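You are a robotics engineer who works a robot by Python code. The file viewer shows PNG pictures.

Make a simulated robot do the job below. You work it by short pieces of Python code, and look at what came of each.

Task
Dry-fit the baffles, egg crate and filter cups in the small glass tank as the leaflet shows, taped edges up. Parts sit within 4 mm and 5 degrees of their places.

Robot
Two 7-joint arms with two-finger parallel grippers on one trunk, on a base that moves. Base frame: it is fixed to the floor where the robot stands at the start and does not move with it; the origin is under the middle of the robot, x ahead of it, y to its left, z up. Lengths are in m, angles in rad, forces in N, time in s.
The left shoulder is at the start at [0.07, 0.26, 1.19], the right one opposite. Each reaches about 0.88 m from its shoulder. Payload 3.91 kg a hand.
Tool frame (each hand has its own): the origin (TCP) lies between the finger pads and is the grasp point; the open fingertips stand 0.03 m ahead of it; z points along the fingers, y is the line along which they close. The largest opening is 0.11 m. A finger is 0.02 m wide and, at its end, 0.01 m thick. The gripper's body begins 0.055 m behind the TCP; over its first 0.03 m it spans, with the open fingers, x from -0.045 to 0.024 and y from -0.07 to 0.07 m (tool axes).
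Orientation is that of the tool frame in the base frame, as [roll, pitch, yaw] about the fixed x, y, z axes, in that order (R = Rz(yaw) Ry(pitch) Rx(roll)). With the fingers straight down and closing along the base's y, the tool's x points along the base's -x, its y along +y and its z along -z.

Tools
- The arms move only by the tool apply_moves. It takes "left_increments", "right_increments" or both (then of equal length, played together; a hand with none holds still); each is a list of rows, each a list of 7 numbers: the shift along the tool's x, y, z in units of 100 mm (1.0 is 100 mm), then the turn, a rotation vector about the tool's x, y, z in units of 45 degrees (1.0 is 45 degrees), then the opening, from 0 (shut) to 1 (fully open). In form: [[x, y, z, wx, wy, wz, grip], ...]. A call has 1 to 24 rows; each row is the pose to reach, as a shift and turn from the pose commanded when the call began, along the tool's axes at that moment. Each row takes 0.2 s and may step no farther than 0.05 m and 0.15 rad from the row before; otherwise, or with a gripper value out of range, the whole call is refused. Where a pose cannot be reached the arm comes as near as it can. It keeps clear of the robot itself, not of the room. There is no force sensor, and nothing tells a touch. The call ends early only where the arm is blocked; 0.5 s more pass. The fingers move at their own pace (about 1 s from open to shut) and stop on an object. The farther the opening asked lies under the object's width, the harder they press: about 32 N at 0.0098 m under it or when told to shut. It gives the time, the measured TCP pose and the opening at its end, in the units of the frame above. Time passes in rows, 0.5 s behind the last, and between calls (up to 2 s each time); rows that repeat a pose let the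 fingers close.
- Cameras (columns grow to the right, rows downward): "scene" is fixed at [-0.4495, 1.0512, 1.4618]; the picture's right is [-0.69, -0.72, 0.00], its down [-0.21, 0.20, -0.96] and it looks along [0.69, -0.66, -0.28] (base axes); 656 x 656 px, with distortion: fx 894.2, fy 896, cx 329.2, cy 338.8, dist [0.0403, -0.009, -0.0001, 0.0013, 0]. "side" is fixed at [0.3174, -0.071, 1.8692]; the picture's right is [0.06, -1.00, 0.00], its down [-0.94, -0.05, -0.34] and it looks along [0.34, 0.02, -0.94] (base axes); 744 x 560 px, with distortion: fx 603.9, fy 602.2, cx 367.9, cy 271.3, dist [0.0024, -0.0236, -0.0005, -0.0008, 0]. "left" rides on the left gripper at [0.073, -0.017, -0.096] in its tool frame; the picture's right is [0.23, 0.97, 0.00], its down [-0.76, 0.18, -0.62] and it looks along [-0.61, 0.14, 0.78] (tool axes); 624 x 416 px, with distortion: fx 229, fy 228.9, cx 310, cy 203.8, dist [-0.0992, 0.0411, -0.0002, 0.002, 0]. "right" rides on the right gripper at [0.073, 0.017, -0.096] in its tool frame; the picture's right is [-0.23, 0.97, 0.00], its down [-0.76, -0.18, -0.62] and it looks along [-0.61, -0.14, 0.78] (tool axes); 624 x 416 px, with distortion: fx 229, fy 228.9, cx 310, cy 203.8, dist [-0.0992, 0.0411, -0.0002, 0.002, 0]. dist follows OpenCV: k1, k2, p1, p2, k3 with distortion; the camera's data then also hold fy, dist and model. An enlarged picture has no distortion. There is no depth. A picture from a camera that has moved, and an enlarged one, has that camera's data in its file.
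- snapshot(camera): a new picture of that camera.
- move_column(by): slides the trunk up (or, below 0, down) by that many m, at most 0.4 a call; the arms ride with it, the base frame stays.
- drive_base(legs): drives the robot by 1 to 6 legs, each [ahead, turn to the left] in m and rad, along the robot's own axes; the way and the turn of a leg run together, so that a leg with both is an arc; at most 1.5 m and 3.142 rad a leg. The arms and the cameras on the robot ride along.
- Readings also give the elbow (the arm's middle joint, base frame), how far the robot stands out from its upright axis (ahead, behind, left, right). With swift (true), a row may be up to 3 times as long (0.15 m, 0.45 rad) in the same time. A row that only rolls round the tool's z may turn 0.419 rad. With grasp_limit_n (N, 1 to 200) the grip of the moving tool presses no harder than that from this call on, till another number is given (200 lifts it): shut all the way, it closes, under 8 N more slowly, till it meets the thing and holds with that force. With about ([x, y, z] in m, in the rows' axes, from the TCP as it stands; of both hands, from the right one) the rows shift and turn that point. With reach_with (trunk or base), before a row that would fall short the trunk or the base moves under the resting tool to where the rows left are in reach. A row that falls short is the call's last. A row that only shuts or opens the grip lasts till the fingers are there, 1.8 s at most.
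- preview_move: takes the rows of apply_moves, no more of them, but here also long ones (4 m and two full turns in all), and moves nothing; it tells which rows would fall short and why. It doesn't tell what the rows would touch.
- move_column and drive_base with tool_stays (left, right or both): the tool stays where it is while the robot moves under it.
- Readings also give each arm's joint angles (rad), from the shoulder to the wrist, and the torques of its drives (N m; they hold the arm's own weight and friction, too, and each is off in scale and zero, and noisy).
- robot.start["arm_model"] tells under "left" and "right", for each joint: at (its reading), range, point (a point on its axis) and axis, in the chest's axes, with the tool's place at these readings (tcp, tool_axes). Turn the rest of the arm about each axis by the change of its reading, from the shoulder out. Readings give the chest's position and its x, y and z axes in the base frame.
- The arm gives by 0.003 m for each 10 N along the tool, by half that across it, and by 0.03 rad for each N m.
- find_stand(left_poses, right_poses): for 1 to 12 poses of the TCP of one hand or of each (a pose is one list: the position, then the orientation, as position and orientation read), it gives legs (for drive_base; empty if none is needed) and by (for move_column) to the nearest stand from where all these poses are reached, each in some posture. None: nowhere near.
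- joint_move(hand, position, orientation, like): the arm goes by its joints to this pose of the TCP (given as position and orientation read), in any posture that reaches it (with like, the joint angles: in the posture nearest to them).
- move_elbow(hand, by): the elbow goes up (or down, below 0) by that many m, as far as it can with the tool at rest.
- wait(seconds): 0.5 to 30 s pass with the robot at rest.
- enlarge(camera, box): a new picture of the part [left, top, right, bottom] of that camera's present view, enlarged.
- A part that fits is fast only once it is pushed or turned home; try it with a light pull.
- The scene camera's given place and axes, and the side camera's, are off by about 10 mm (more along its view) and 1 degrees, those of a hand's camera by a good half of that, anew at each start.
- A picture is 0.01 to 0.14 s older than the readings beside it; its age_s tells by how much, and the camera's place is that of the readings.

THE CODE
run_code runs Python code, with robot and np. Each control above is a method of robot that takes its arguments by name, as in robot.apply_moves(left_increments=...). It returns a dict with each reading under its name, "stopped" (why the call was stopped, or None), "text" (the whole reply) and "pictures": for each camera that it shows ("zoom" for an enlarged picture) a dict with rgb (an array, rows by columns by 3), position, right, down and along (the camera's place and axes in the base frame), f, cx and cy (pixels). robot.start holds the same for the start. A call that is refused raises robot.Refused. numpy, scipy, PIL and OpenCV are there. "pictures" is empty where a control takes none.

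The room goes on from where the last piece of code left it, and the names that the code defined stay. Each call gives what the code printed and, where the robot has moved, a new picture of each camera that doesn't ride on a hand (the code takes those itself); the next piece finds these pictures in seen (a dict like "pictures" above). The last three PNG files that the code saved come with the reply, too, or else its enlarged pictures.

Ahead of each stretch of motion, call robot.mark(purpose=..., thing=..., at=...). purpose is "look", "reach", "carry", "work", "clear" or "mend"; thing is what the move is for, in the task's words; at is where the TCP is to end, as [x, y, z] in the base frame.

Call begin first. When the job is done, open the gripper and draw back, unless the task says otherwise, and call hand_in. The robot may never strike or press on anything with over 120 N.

Request:
begin()

```text
The code runs in /workdir/runs/start0.
time_s: 0.0
left_position: [0.5128, 0.0148, 1.2097]
left_orientation: [-3.141, -0.001, -3.142]
left_width: 0.1099
left_joint angles: [2.585, -0.14, -2.386, 1.457, -0.644, 1.093, -3.005]
left_joint torques: [17.52, 7.45, 2.16, -6.78, 0.1, 0.18, 0.24]
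left_elbow: [0.2842, 0.1864, 1.4934]
right_position: [0.4442, -0.4517, 1.1372]
right_orientation: [3.141, 0.0, 3.141]
right_width: 0.11
right_joint angles: [-0.386, 2.384, 0.394, 1.89, -1.173, 0.651, 2.351]
right_joint torques: [16.81, 6.53, 8.35, -2.65, 0.33, 0.18, -0.03]
right_elbow: [0.2043, -0.5146, 1.4418]
trunk travel left (down, up): [-0.7, 0.24]
robot x, y, heading: [-0.0009, 0.0022, 0.004]
stands out: [0.558, 0.284, 0.324, 0.595]
chest position: [0.001, 0.0001, 1.1906]
chest axes: [[1.0, 0.0, -0.0002], [0.0, 1.0, 0.0002], [0.0002, -0.0002, 1.0]]
at 0 s; pictures: scene, side
```

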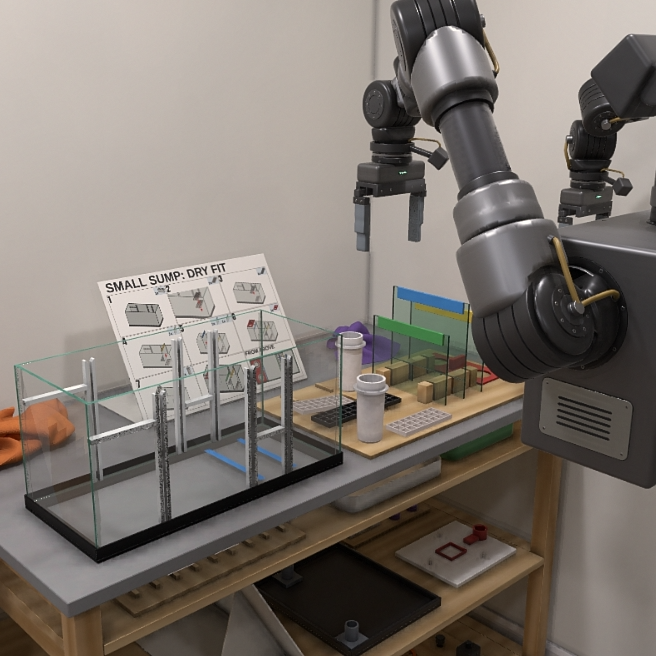

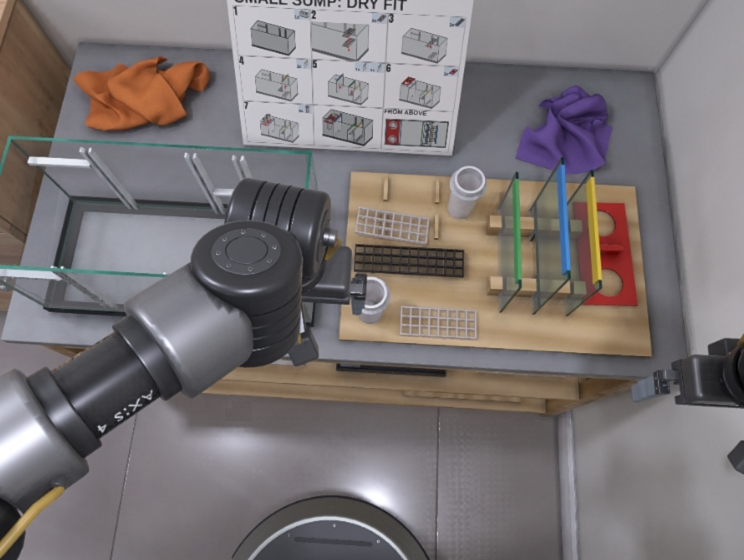

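```python
from PIL import Image
import cv2, json
def save(pic,name): Image.fromarray(pic['rgb']).save(name)
r=robot.enlarge(camera='side',box=[220,0,480,160])
print(r['text']); print(r['pictures']['zoom']['rgb'].shape)
save(r['pictures']['zoom'],'a.png')
r=robot.enlarge(camera='scene',box=[90,245,310,425])
save(r['pictures']['zoom'],'b.png')
print(robot.start.keys())
print(robot.start['arm_model'])
```

```text
2.86 times; it has an f, cx and cy of its own
(564, 744, 3)
dict_keys(['stopped', 'text', 'time_s', 'left_position', 'left_orientation', 'left_width', 'left_joint angles', 'left_joint torques', 'left_elbow', 'right_position', 'right_orientation', 'right_width', 'right_joint angles', 'right_joint torques', 'right_elbow', 'trunk travel left (down, up)', 'robot x, y, heading', 'stands out', 'chest position', 'chest axes', 'pictures', 'arm_model'])
{'left': {'at': [2.58536, -0.1405, -2.38499, 1.45787, -0.64368, 1.09293, -3.00511], 'range': [[-1.15192, 2.96706], [-0.40143, 2.56563], [-2.56563, 2.56563], [0.03491, 2.51327], [-1.46608, 1.46608], [-2.00713, 2.00713], [-3.00197, 3.00197]], 'point': [[0.0698, 0.188, 0.0], [0.0698, 0.2604, 0.0], [0.1292, 0.2445, 0.0955], [0.2852, 0.1864, 0.3038], [0.4437, 0.0241, 0.246], [0.5119, 0.0147, 0.2104], [0.5119, 0.0147, 0.1554]], 'axis': [[0.0, -1.0, 0.0002], [-0.8493, 0.0001, 0.5279], [-0.5227, 0.1398, -0.841], [0.6367, 0.72, -0.2761], [-0.4555, 0.0623, -0.8881], [0.1359, 0.9907, -0.0002], [-0.0001, 0.0002, 1.0]], 'slides': [False, False, False, False, False, False, False], 'tcp': [0.512, 0.0147, 0.0204], 'tool_axes': [[-1.0, -0.0001, -0.0001], [-0.0001, 1.0, -0.0002], [0.0001, -0.0002, -1.0]]}, 'right': {'at': [-0.38572, 2.38325, 0.3941, 1.89002, -1.17234, 0.65136, 2.35113], 'range': [[-1.15192, 2.96706], [-0.40143, 2.56563], [-2.56563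, 2.56563], [0.03491, 2.51327], [-1.46608, 1.46608], [-2.00713, 2.00713], [-3.00197, 3.00197]], 'point': [[0.0698, -0.1875, 0.0001], [0.0698, -0.2599, 0.0001], [0.1008, -0.338, 0.0765], [0.2027, -0.5114, 0.2516], [0.4106, -0.4174, 0.1988], [0.4436, -0.4509, 0.1371], [0.4437, -0.4509, 0.0821]], 'axis': [[0.0, -1.0, 0.0002], [-0.9266, 0.0001, 0.3761], [0.273, -0.6876, 0.6729], [-0.117, 0.6705, 0.7326], [0.5589, -0.5653, 0.6067], [0.7112, 0.703, -0.0002], [0.0003, -0.0005, -1.0]], 'slides': [False, False, False, False, False, False, False], 'tcp': [0.4437, -0.451, -0.0529], 'tool_axes': [[-1.0, 0.0007, -0.0003], [0.0007, 1.0, -0.0005], [0.0003, -0.0005, -1.0]]}}
at 0 s; pictures: a.png, b.png
```

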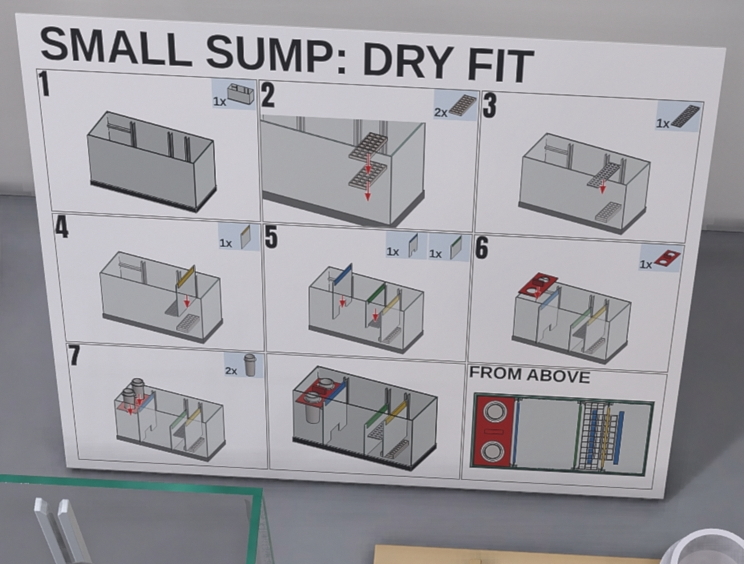

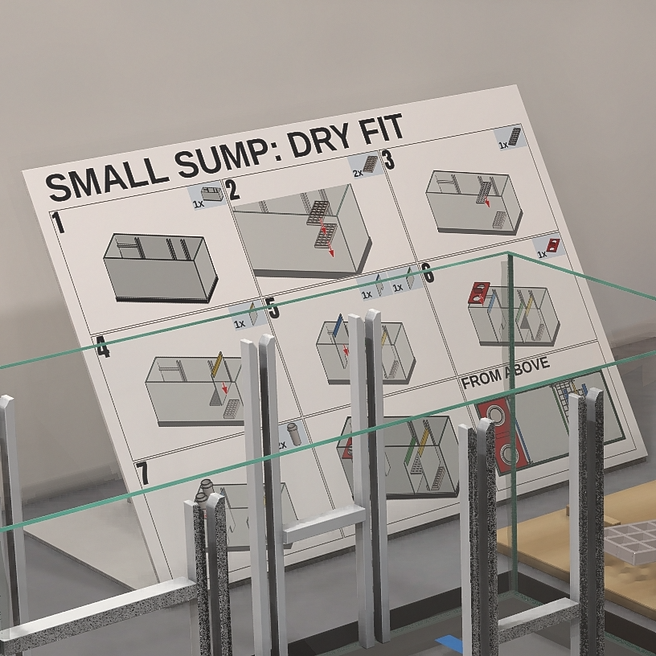

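```python
def Z(cam,box,name=None):
    r=robot.enlarge(camera=cam,box=box)
    p=r['pictures']['zoom']
    if name: save(p,name)
    return p
Z('side',[305,5,395,65],'a.png')
Z('side',[385,5,475,65],'b.png')
Z('side',[230,50,320,110],'c.png')
```

```text
at 0 s; pictures: a.png, b.png, c.png
```

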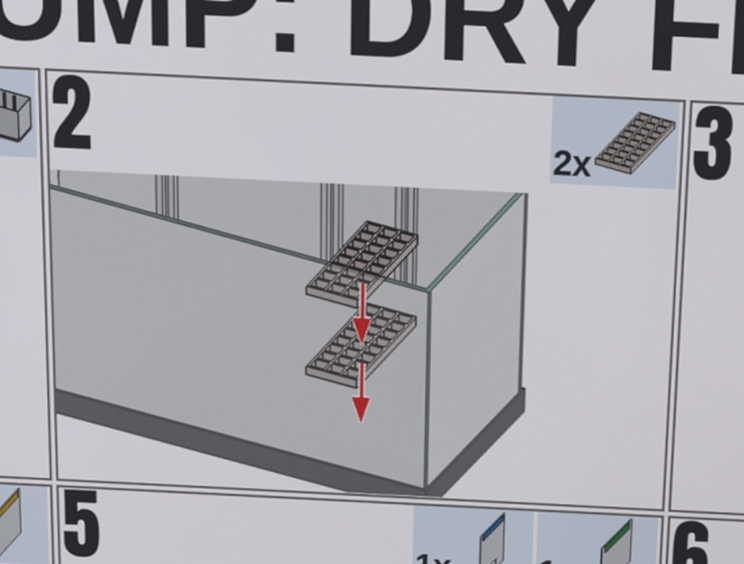

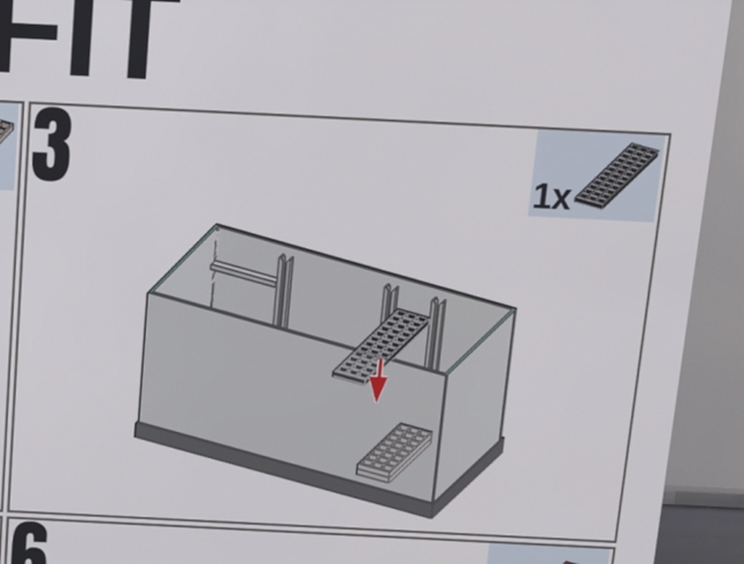

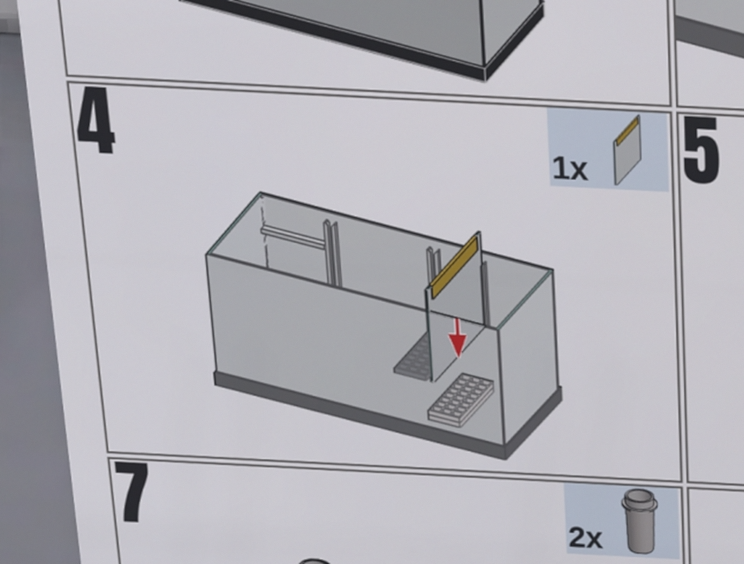

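```python
Z('side',[305,55,395,115],'a.png')
Z('side',[380,55,470,115],'b.png')
Z('side',[230,95,320,155],'c.png')
```

```text
at 0 s; pictures: a.png, b.png, c.png
```

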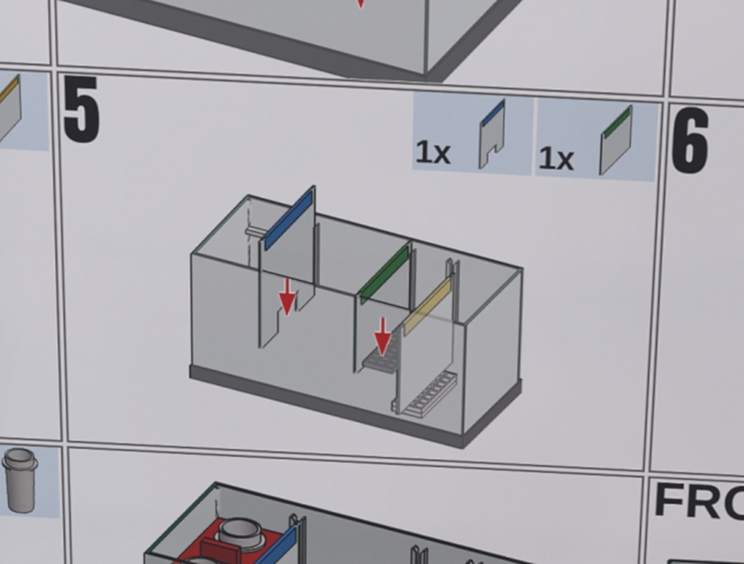

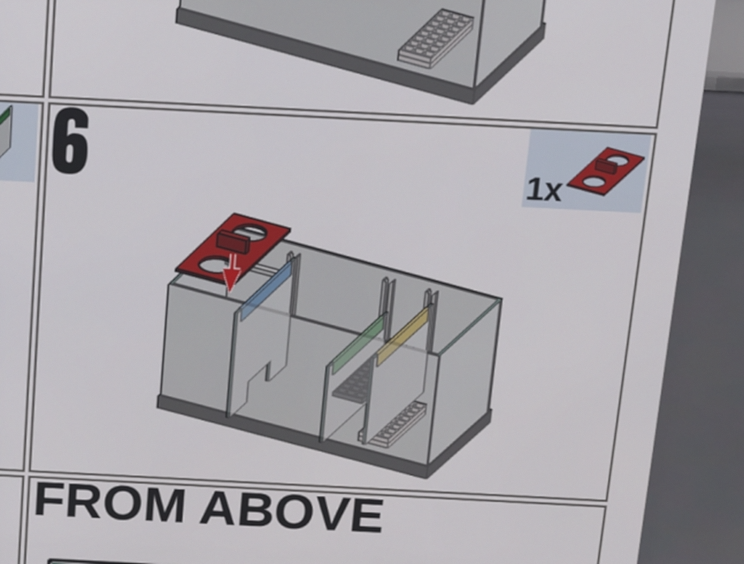

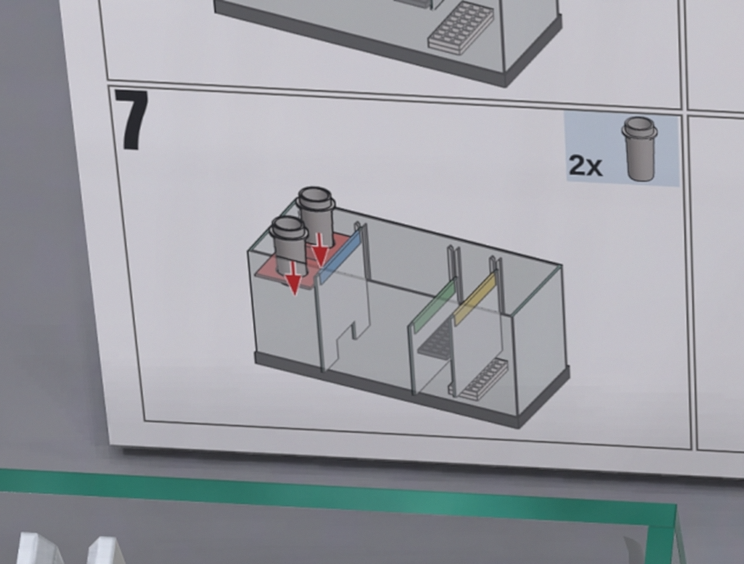

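```python
Z('side',[305,100,385,155],'a.png')
Z('side',[380,105,455,158],'b.png')
Z('side',[335,150,665,370],'c.png')
```

```text
at 0 s; pictures: a.png, b.png, c.png
```

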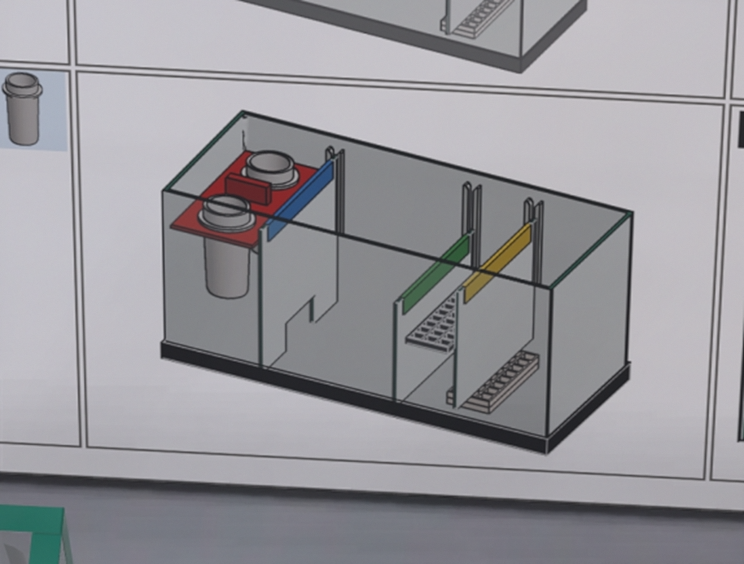

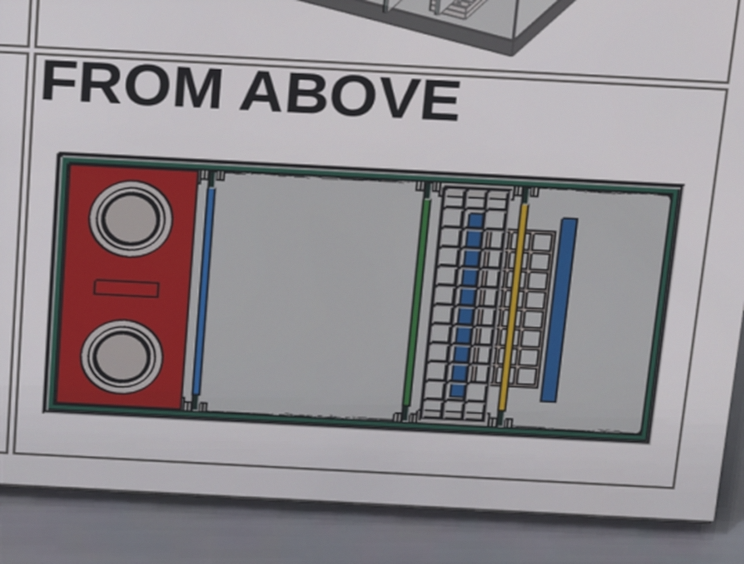

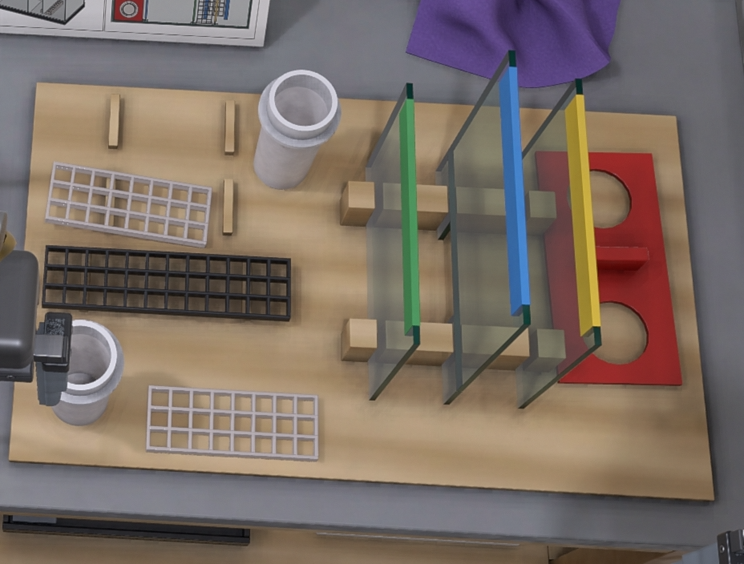

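```python
Z('side',[345,165,495,285],'a.png')
Z('scene',[270,330,470,470],'b.png')
Z('scene',[360,275,530,425],'c.png')
```

```text
at 0 s; pictures: a.png, b.png, c.png
```

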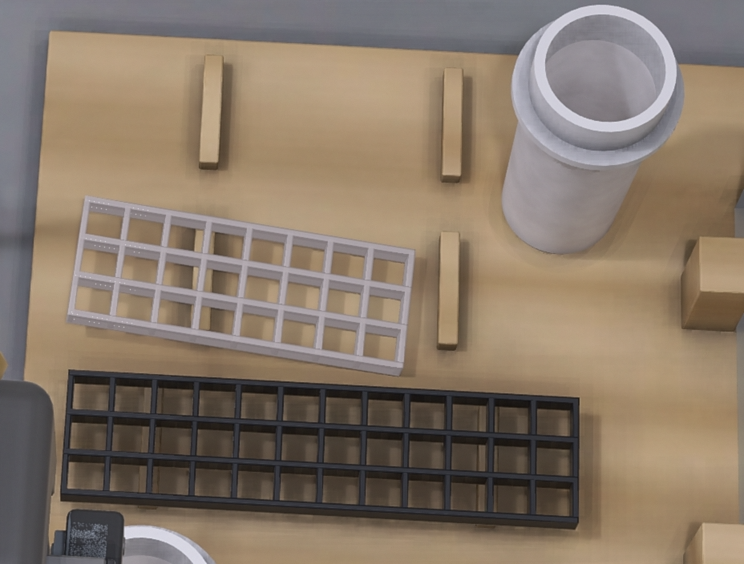

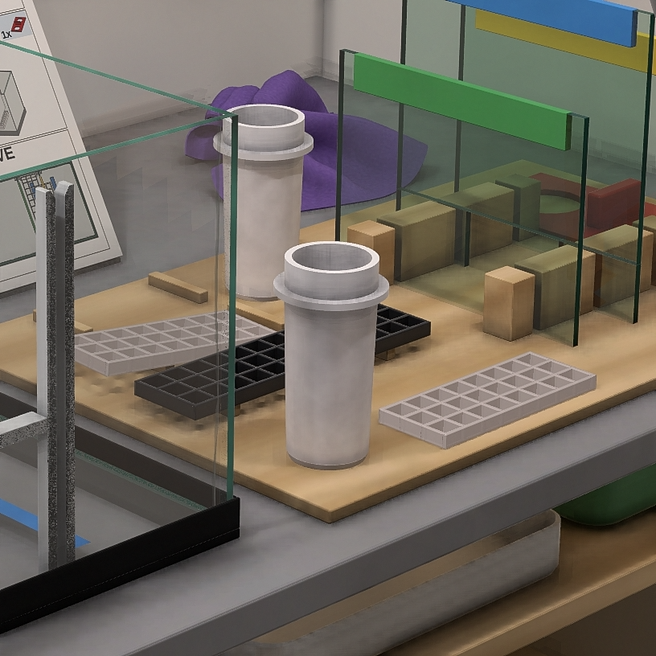

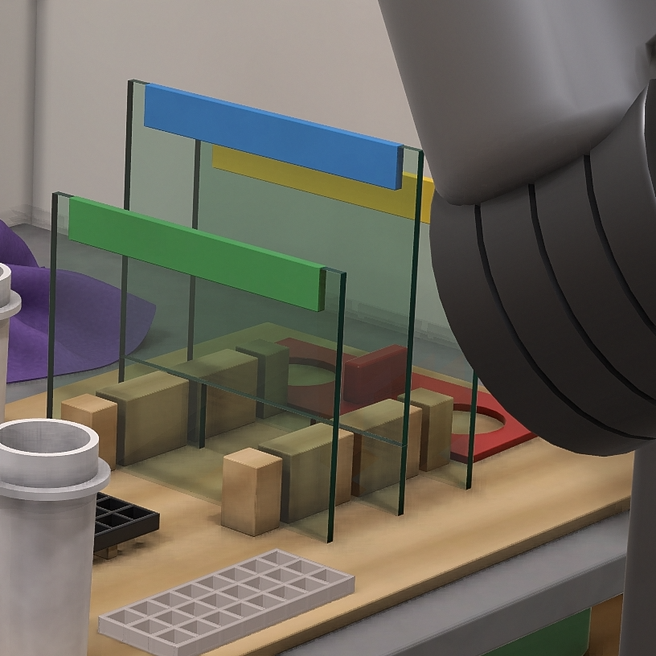

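```python
Z('scene',[0,290,360,580],'a.png')
r=robot.snapshot(camera='left'); L0=r['pictures']['left']; save(L0,'b.png')
r=robot.snapshot(camera='right'); R0=r['pictures']['right']; save(R0,'c.png')
print({k:v for k,v in L0.items() if k!='rgb'})
print({k:v for k,v in robot.start['pictures']['side'].items() if k!='rgb'})
print({k:v for k,v in robot.start['pictures']['scene'].items() if k!='rgb'})
```

```text
{'position': array([ 0.4396, -0.0034,  1.3048]), 'right': array([-2.287e-01,  9.735e-01,  7.000e-04]), 'down': array([0.7621, 0.1786, 0.6224]), 'along': array([ 0.6058,  0.1429, -0.7827]), 'f': 229.0, 'cx': 310.0, 'cy': 203.8, 'fy': 228.9, 'dist': array([-0.0992,  0.0411, -0.0002,  0.002 ,  0.    ]), 'model': 'radial', 'age_s': 0.053}
{'position': array([ 0.3174, -0.071 ,  1.8692]), 'right': array([ 0.0559, -0.9984,  0.    ]), 'down': array([-0.9406, -0.0526, -0.3355]), 'along': array([ 0.335 ,  0.0187, -0.942 ]), 'f': 603.9, 'cx': 367.9, 'cy': 271.3, 'fy': 602.2, 'dist': array([ 0.0024, -0.0236, -0.0005, -0.0008,  0.    ]), 'model': 'radial', 'age_s': 0.107}
{'position': array([-0.4495,  1.0512,  1.4618]), 'right': array([-0.6892, -0.7246,  0.    ]), 'down': array([-0.2054,  0.1953, -0.959 ]), 'along': array([ 0.6949, -0.6609, -0.2834]), 'f': 894.2, 'cx': 329.2, 'cy': 338.8, 'fy': 896.0, 'dist': array([ 0.0403, -0.009 , -0.0001,  0.0013,  0.    ]), 'model': 'radial', 'age_s': 0.094}
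at 0 s; pictures: a.png, b.png, c.png
```

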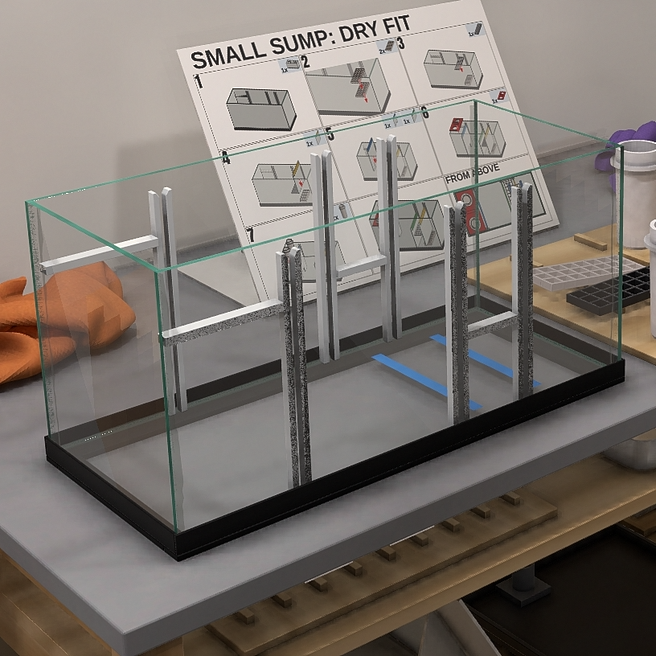

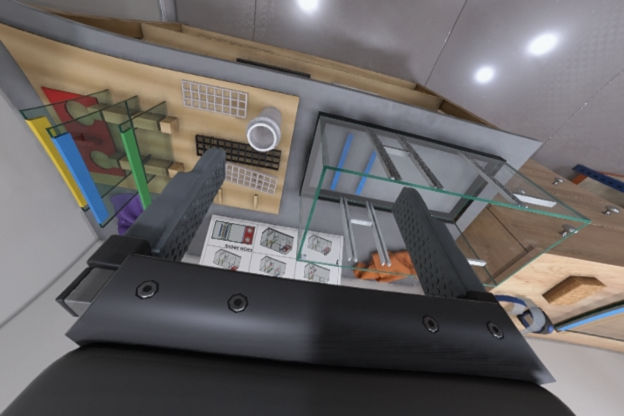

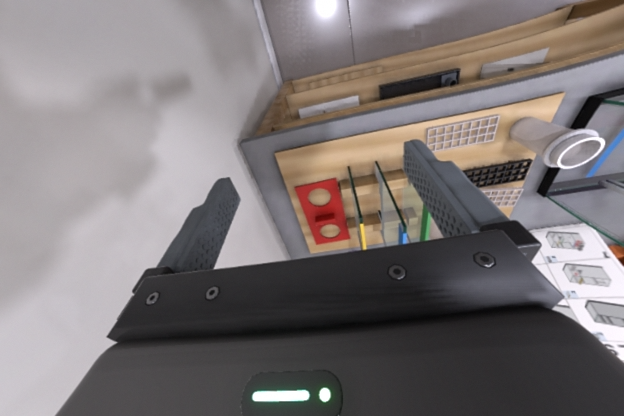

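```python
import pickle, os
from scipy.spatial.transform import Rotation as Rot
PICS={}
def Zs(key,cam,box,name=None):
    p=Z(cam,box,name); p['cam']=cam; p['state']=dict(STATE); PICS[key]=p; return p
STATE={k:v for k,v in robot.start.items() if k not in('pictures','text','arm_model')}
Zs('s_tankL','side',[0,120,200,330],'a.png')
Zs('s_tankR','side',[160,130,360,370],'b.png')
Zs('l0_tank','left',[290,100,600,310],'c.png')
for k in PICS: print(k,{a:b for a,b in PICS[k].items() if a not in('rgb','state')},PICS[k]['rgb'].shape)
```

```text
s_tankL {'position': array([ 0.3174, -0.071 ,  1.8692]), 'right': array([ 0.0559, -0.9984,  0.    ]), 'down': array([-0.9406, -0.0526, -0.3355]), 'along': array([ 0.335 ,  0.0187, -0.942 ]), 'f': 1615.6, 'cx': 1037.1, 'cy': 406.3, 'age_s': 0.107, 'cam': 'side'} (564, 744, 3)
s_tankR {'position': array([ 0.3174, -0.071 ,  1.8692]), 'right': array([ 0.0559, -0.9984,  0.    ]), 'down': array([-0.9406, -0.0526, -0.3355]), 'along': array([ 0.335 ,  0.0187, -0.942 ]), 'f': 1416.4, 'cx': 624.8, 'cy': 332.1, 'age_s': 0.107, 'cam': 'side'} (564, 744, 3)
l0_tank {'position': array([ 0.4396, -0.0034,  1.3048]), 'right': array([-2.287e-01,  9.735e-01,  7.000e-04]), 'down': array([0.7621, 0.1786, 0.6224]), 'along': array([ 0.6058,  0.1429, -0.7827]), 'f': 431.9, 'cx': 46.2, 'cy': 204.4, 'age_s': 0.053, 'cam': 'left'} (414, 624, 3)
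at 0 s; pictures: a.png, b.png, c.png
```

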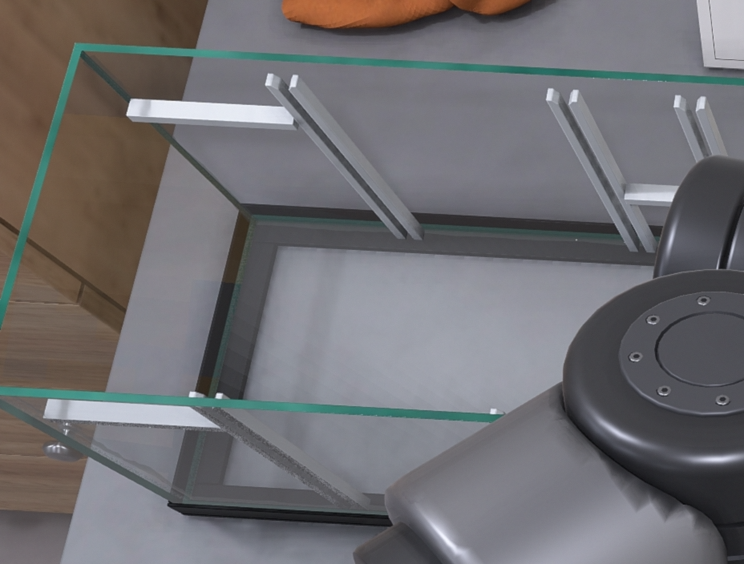

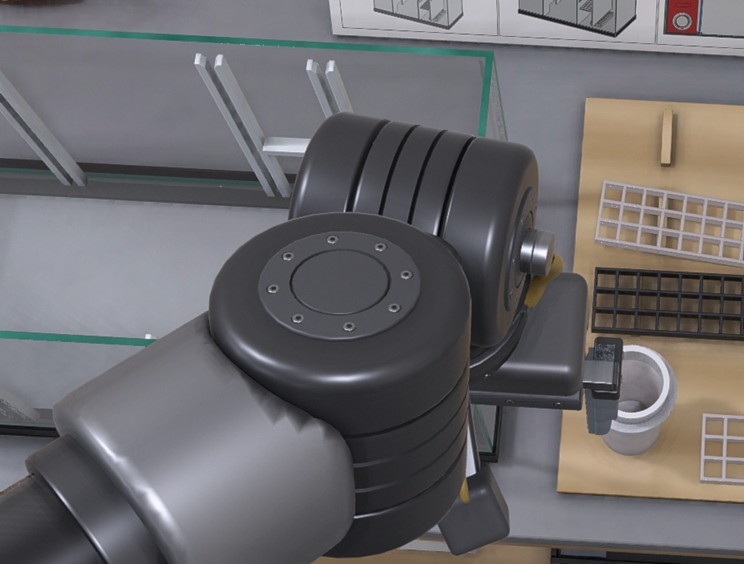

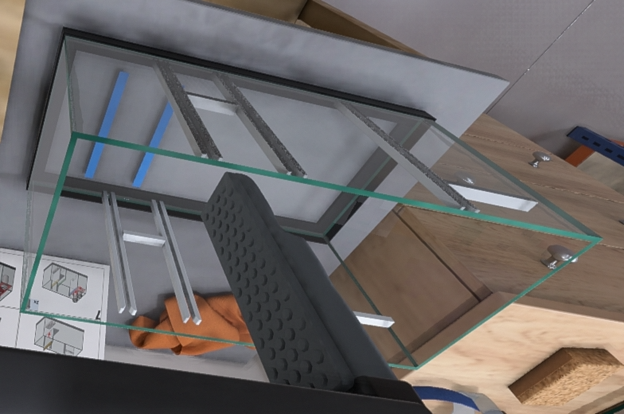

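```python
def camR(p): 
    M=np.array([p['right'],p['down'],p['along']],float).T
    U,_,Vt=np.linalg.svd(M); return U@Vt
def Kof(p): return np.array([[p['f'],0,p['cx']],[0,p.get('fy',p['f']),p['cy']],[0,0,1.]])
def nrm(p,uv):
    uv=np.array(uv,float).reshape(-1,1,2)
    d=p.get('dist'); 
    if d is None: d=np.zeros(5)
    q=cv2.undistortPointsIter(uv,Kof(p),np.array(d,float),None,None,(cv2.TERM_CRITERIA_COUNT|cv2.TERM_CRITERIA_EPS,50,1e-10)).reshape(-1,2)
    return q
def ray0(p,uv):
    q=nrm(p,uv)[0]; d=camR(p)@np.array([q[0],q[1],1]); return np.array(p['position'],float),d/np.linalg.norm(d)
def tri(rays):
    A=np.zeros((3,3));b=np.zeros(3)
    for o,d in rays:
        M=np.eye(3)-np.outer(d,d);A+=M;b+=M@o
    X=np.linalg.solve(A,b)
    return X,[np.linalg.norm(np.cross(X-o,d)) for o,d in rays]
S0=robot.start['pictures']['side']; C0=robot.start['pictures']['scene']
np.set_printoptions(precision=4,suppress=True,linewidth=150)
def T(*obs):
    X,e=tri([ray0(p,uv) for p,uv in obs]); print(X,np.array(e)); return X
print('tank TFL'); T((PICS['s_tankL'],(76,44)),(C0,(14,365)))
print('tank TFR'); T((PICS['s_tankR'],(493,52)),(C0,(261,311)),(PICS['l0_tank'],(21,310)))
print('tank TNR'); T((C0,(342,335)),(PICS['l0_tank'],(72,132)))
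print('tank TNL'); T((C0,(88,403)),(PICS['l0_tank'],(600,238)))
print('board NL'); T((S0,(339,340)),(C0,(371,456)),(L0,(299,97)),(R0,(565,93)))
print('board NR'); T((S0,(651,356)),(R0,(275,153)))
print('green top near'); T((S0,(521,283)),(C0,(449,336)),(L0,(121,127)))
print('cup near top'); T((C0,(371,379)),(L0,(263,134)),(R0,(581,151)))
print(os.getcwd())
```

```text
tank TFL
[0.7998 0.5167 1.0475] [0.0041 0.0041]
tank TFR
[0.794  0.0466 1.0407] [0.0102 0.0047 0.0121]
tank TNR
[0.5758 0.0467 1.0444] [0.0002 0.0002]
tank TNL
[0.5779 0.5125 1.0397] [0.0043 0.0043]
board NL
[ 0.5591 -0.0067  0.8087] [0.002  0.006  0.0081 0.0075]
board NR
[ 0.558  -0.5558  0.8116] [0.0053 0.0053]
green top near
[ 0.6292 -0.2913  0.957 ] [0.0082 0.0105 0.0152]
cup near top
[ 0.6064 -0.0567  0.9252] [0.0088 0.0091 0.0085]
/workdir/runs/start0
at 0 s; pictures: none, as the robot has not moved
```

```python
import time
t=time.time(); p=Z('side',[340,160,464,254]); print(time.time()-t,p['f'],p['cx'],p['cy'],p['rgb'].shape)
t=time.time(); p=Z('left',[200,100,304,169]); print(time.time()-t,p['f'],p['cx'],p['cy'],p['rgb'].shape)
t=time.time(); p=Z('scene',[200,100,309,209]); print(time.time()-t,p['f'],p['cx'],p['cy'],p['rgb'].shape)
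```

```text
1.6300694942474365 3616.3 167.8 668.4 (564, 744, 3)
1.0206964015960693 1293.7 652.9 610.8 (414, 624, 3)
1.0663537979125977 5389.2 777.9 1433.9 (656, 656, 3)
at 0 s; pictures: 022_zoom.png, 023_zoom.png, 024_zoom.png
```

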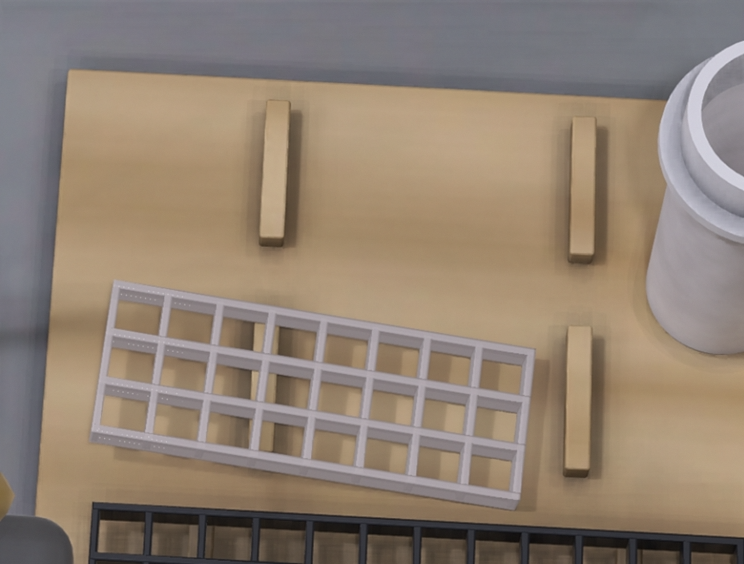

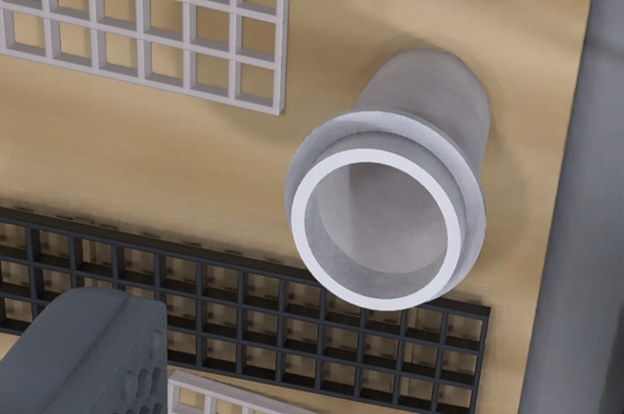

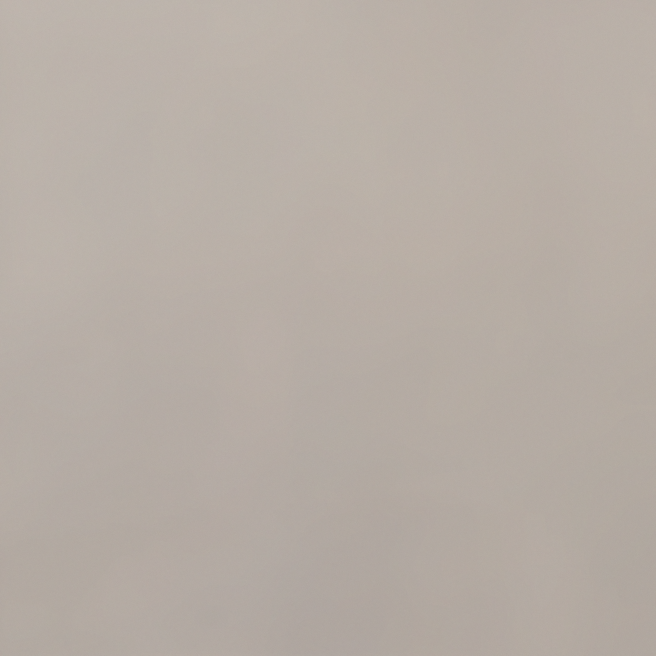

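```python
SIZE={'side':(744,560),'scene':(656,656),'left':(624,416),'right':(624,416)}
BASEP={'side':S0,'scene':C0,'left':L0,'right':R0}
VIEWS={}
def pose_of(st,hand):
    return np.array(st[hand+'_position'],float), Rot.from_euler('xyz',st[hand+'_orientation']).as_matrix()
def mosaic(key,cam,box=None,k=5,ov=0.86):
    W,H=SIZE[cam]; bp=BASEP[cam]
    if box is None: box=[0,0,W,H]
    tw,th=W/k,H/k
    nx=max(1,int(np.ceil((box[2]-box[0]-tw)/(tw*ov)))+1); ny=max(1,int(np.ceil((box[3]-box[1]-th)/(th*ov)))+1)
    xs=np.linspace(box[0],box[2]-tw,nx) if nx>1 else [(box[0]+box[2]-tw)/2]
    ys=np.linspace(box[1],box[3]-th,ny) if ny>1 else [(box[1]+box[3]-th)/2]
    tiles=[]
    for y in ys:
        for x in xs:
            x=min(max(x,0),W-tw); y=min(max(y,0),H-th)
            tiles.append(Z(cam,[int(round(x)),int(round(y)),int(round(x+tw)),int(round(y+th))]))
    f=bp['f']*k
    lo=np.min([[-t['cx']/t['f'],-t['cy']/t['f']] for t in tiles],0)
    hi=np.max([[(t['rgb'].shape[1]-t['cx'])/t['f'],(t['rgb'].shape[0]-t['cy'])/t['f']] for t in tiles],0)
    cx,cy=-lo*f; w,h=np.ceil((hi-lo)*f).astype(int)
    acc=np.zeros((h,w,3),np.float32); ws=np.zeros((h,w),np.float32)
    for t in tiles:
        s=f/t['f']; A=np.array([[s,0,cx-s*t['cx']],[0,s,cy-s*t['cy']]])
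        hh,ww=t['rgb'].shape[:2]
        wt=np.outer(np.minimum(np.arange(hh),np.arange(hh)[::-1]),np.minimum(np.arange(ww),np.arange(ww)[::-1])).astype(np.float32)
        wt=np.minimum(wt,2500)
        im=cv2.warpAffine(t['rgb'].astype(np.float32),A,(w,h),flags=cv2.INTER_LINEAR,borderMode=cv2.BORDER_REPLICATE)
        wi=cv2.warpAffine(wt,A,(w,h))
        acc+=im*wi[...,None]; ws+=wi
    img=(acc/np.maximum(ws,1e-6)[...,None]).clip(0,255).astype(np.uint8)
    t=tiles[0]
    v=dict(rgb=img,f=f,cx=cx,cy=cy,position=t['position'],right=t['right'],down=t['down'],along=t['along'],cam=cam,state=dict(STATE),key=key)
    VIEWS[key]=v
    return v
def blank():
    Image.new('RGB',(8,8)).save('z.png')
t=time.time()
v=mosaic('S0','side',[0,100,720,400],k=5); print(v['rgb'].shape,time.time()-t)
save(v,'S0.png'); blank()
```

```text
(1516, 3612, 3) 27.748040676116943
at 0 s; pictures: z.png
```

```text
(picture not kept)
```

```python
t=time.time()
v=mosaic('C0','scene',[0,130,656,620],k=4); print(v['rgb'].shape,time.time()-t); save(v,'C0.png')
v=mosaic('L0','left',[0,20,624,400],k=4,ov=0.8); print(v['rgb'].shape,time.time()-t); save(v,'L0.png')
v=mosaic('R0','right',[90,50,624,350],k=4,ov=0.8); print(v['rgb'].shape,time.time()-t); save(v,'R0.png')
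```

```text
(1954, 2614, 3) 33.84901523590088
(1623, 2624, 3) 65.07174706459045
(1279, 2253, 3) 89.76969814300537
at 0 s; pictures: none, as the robot has not moved
```

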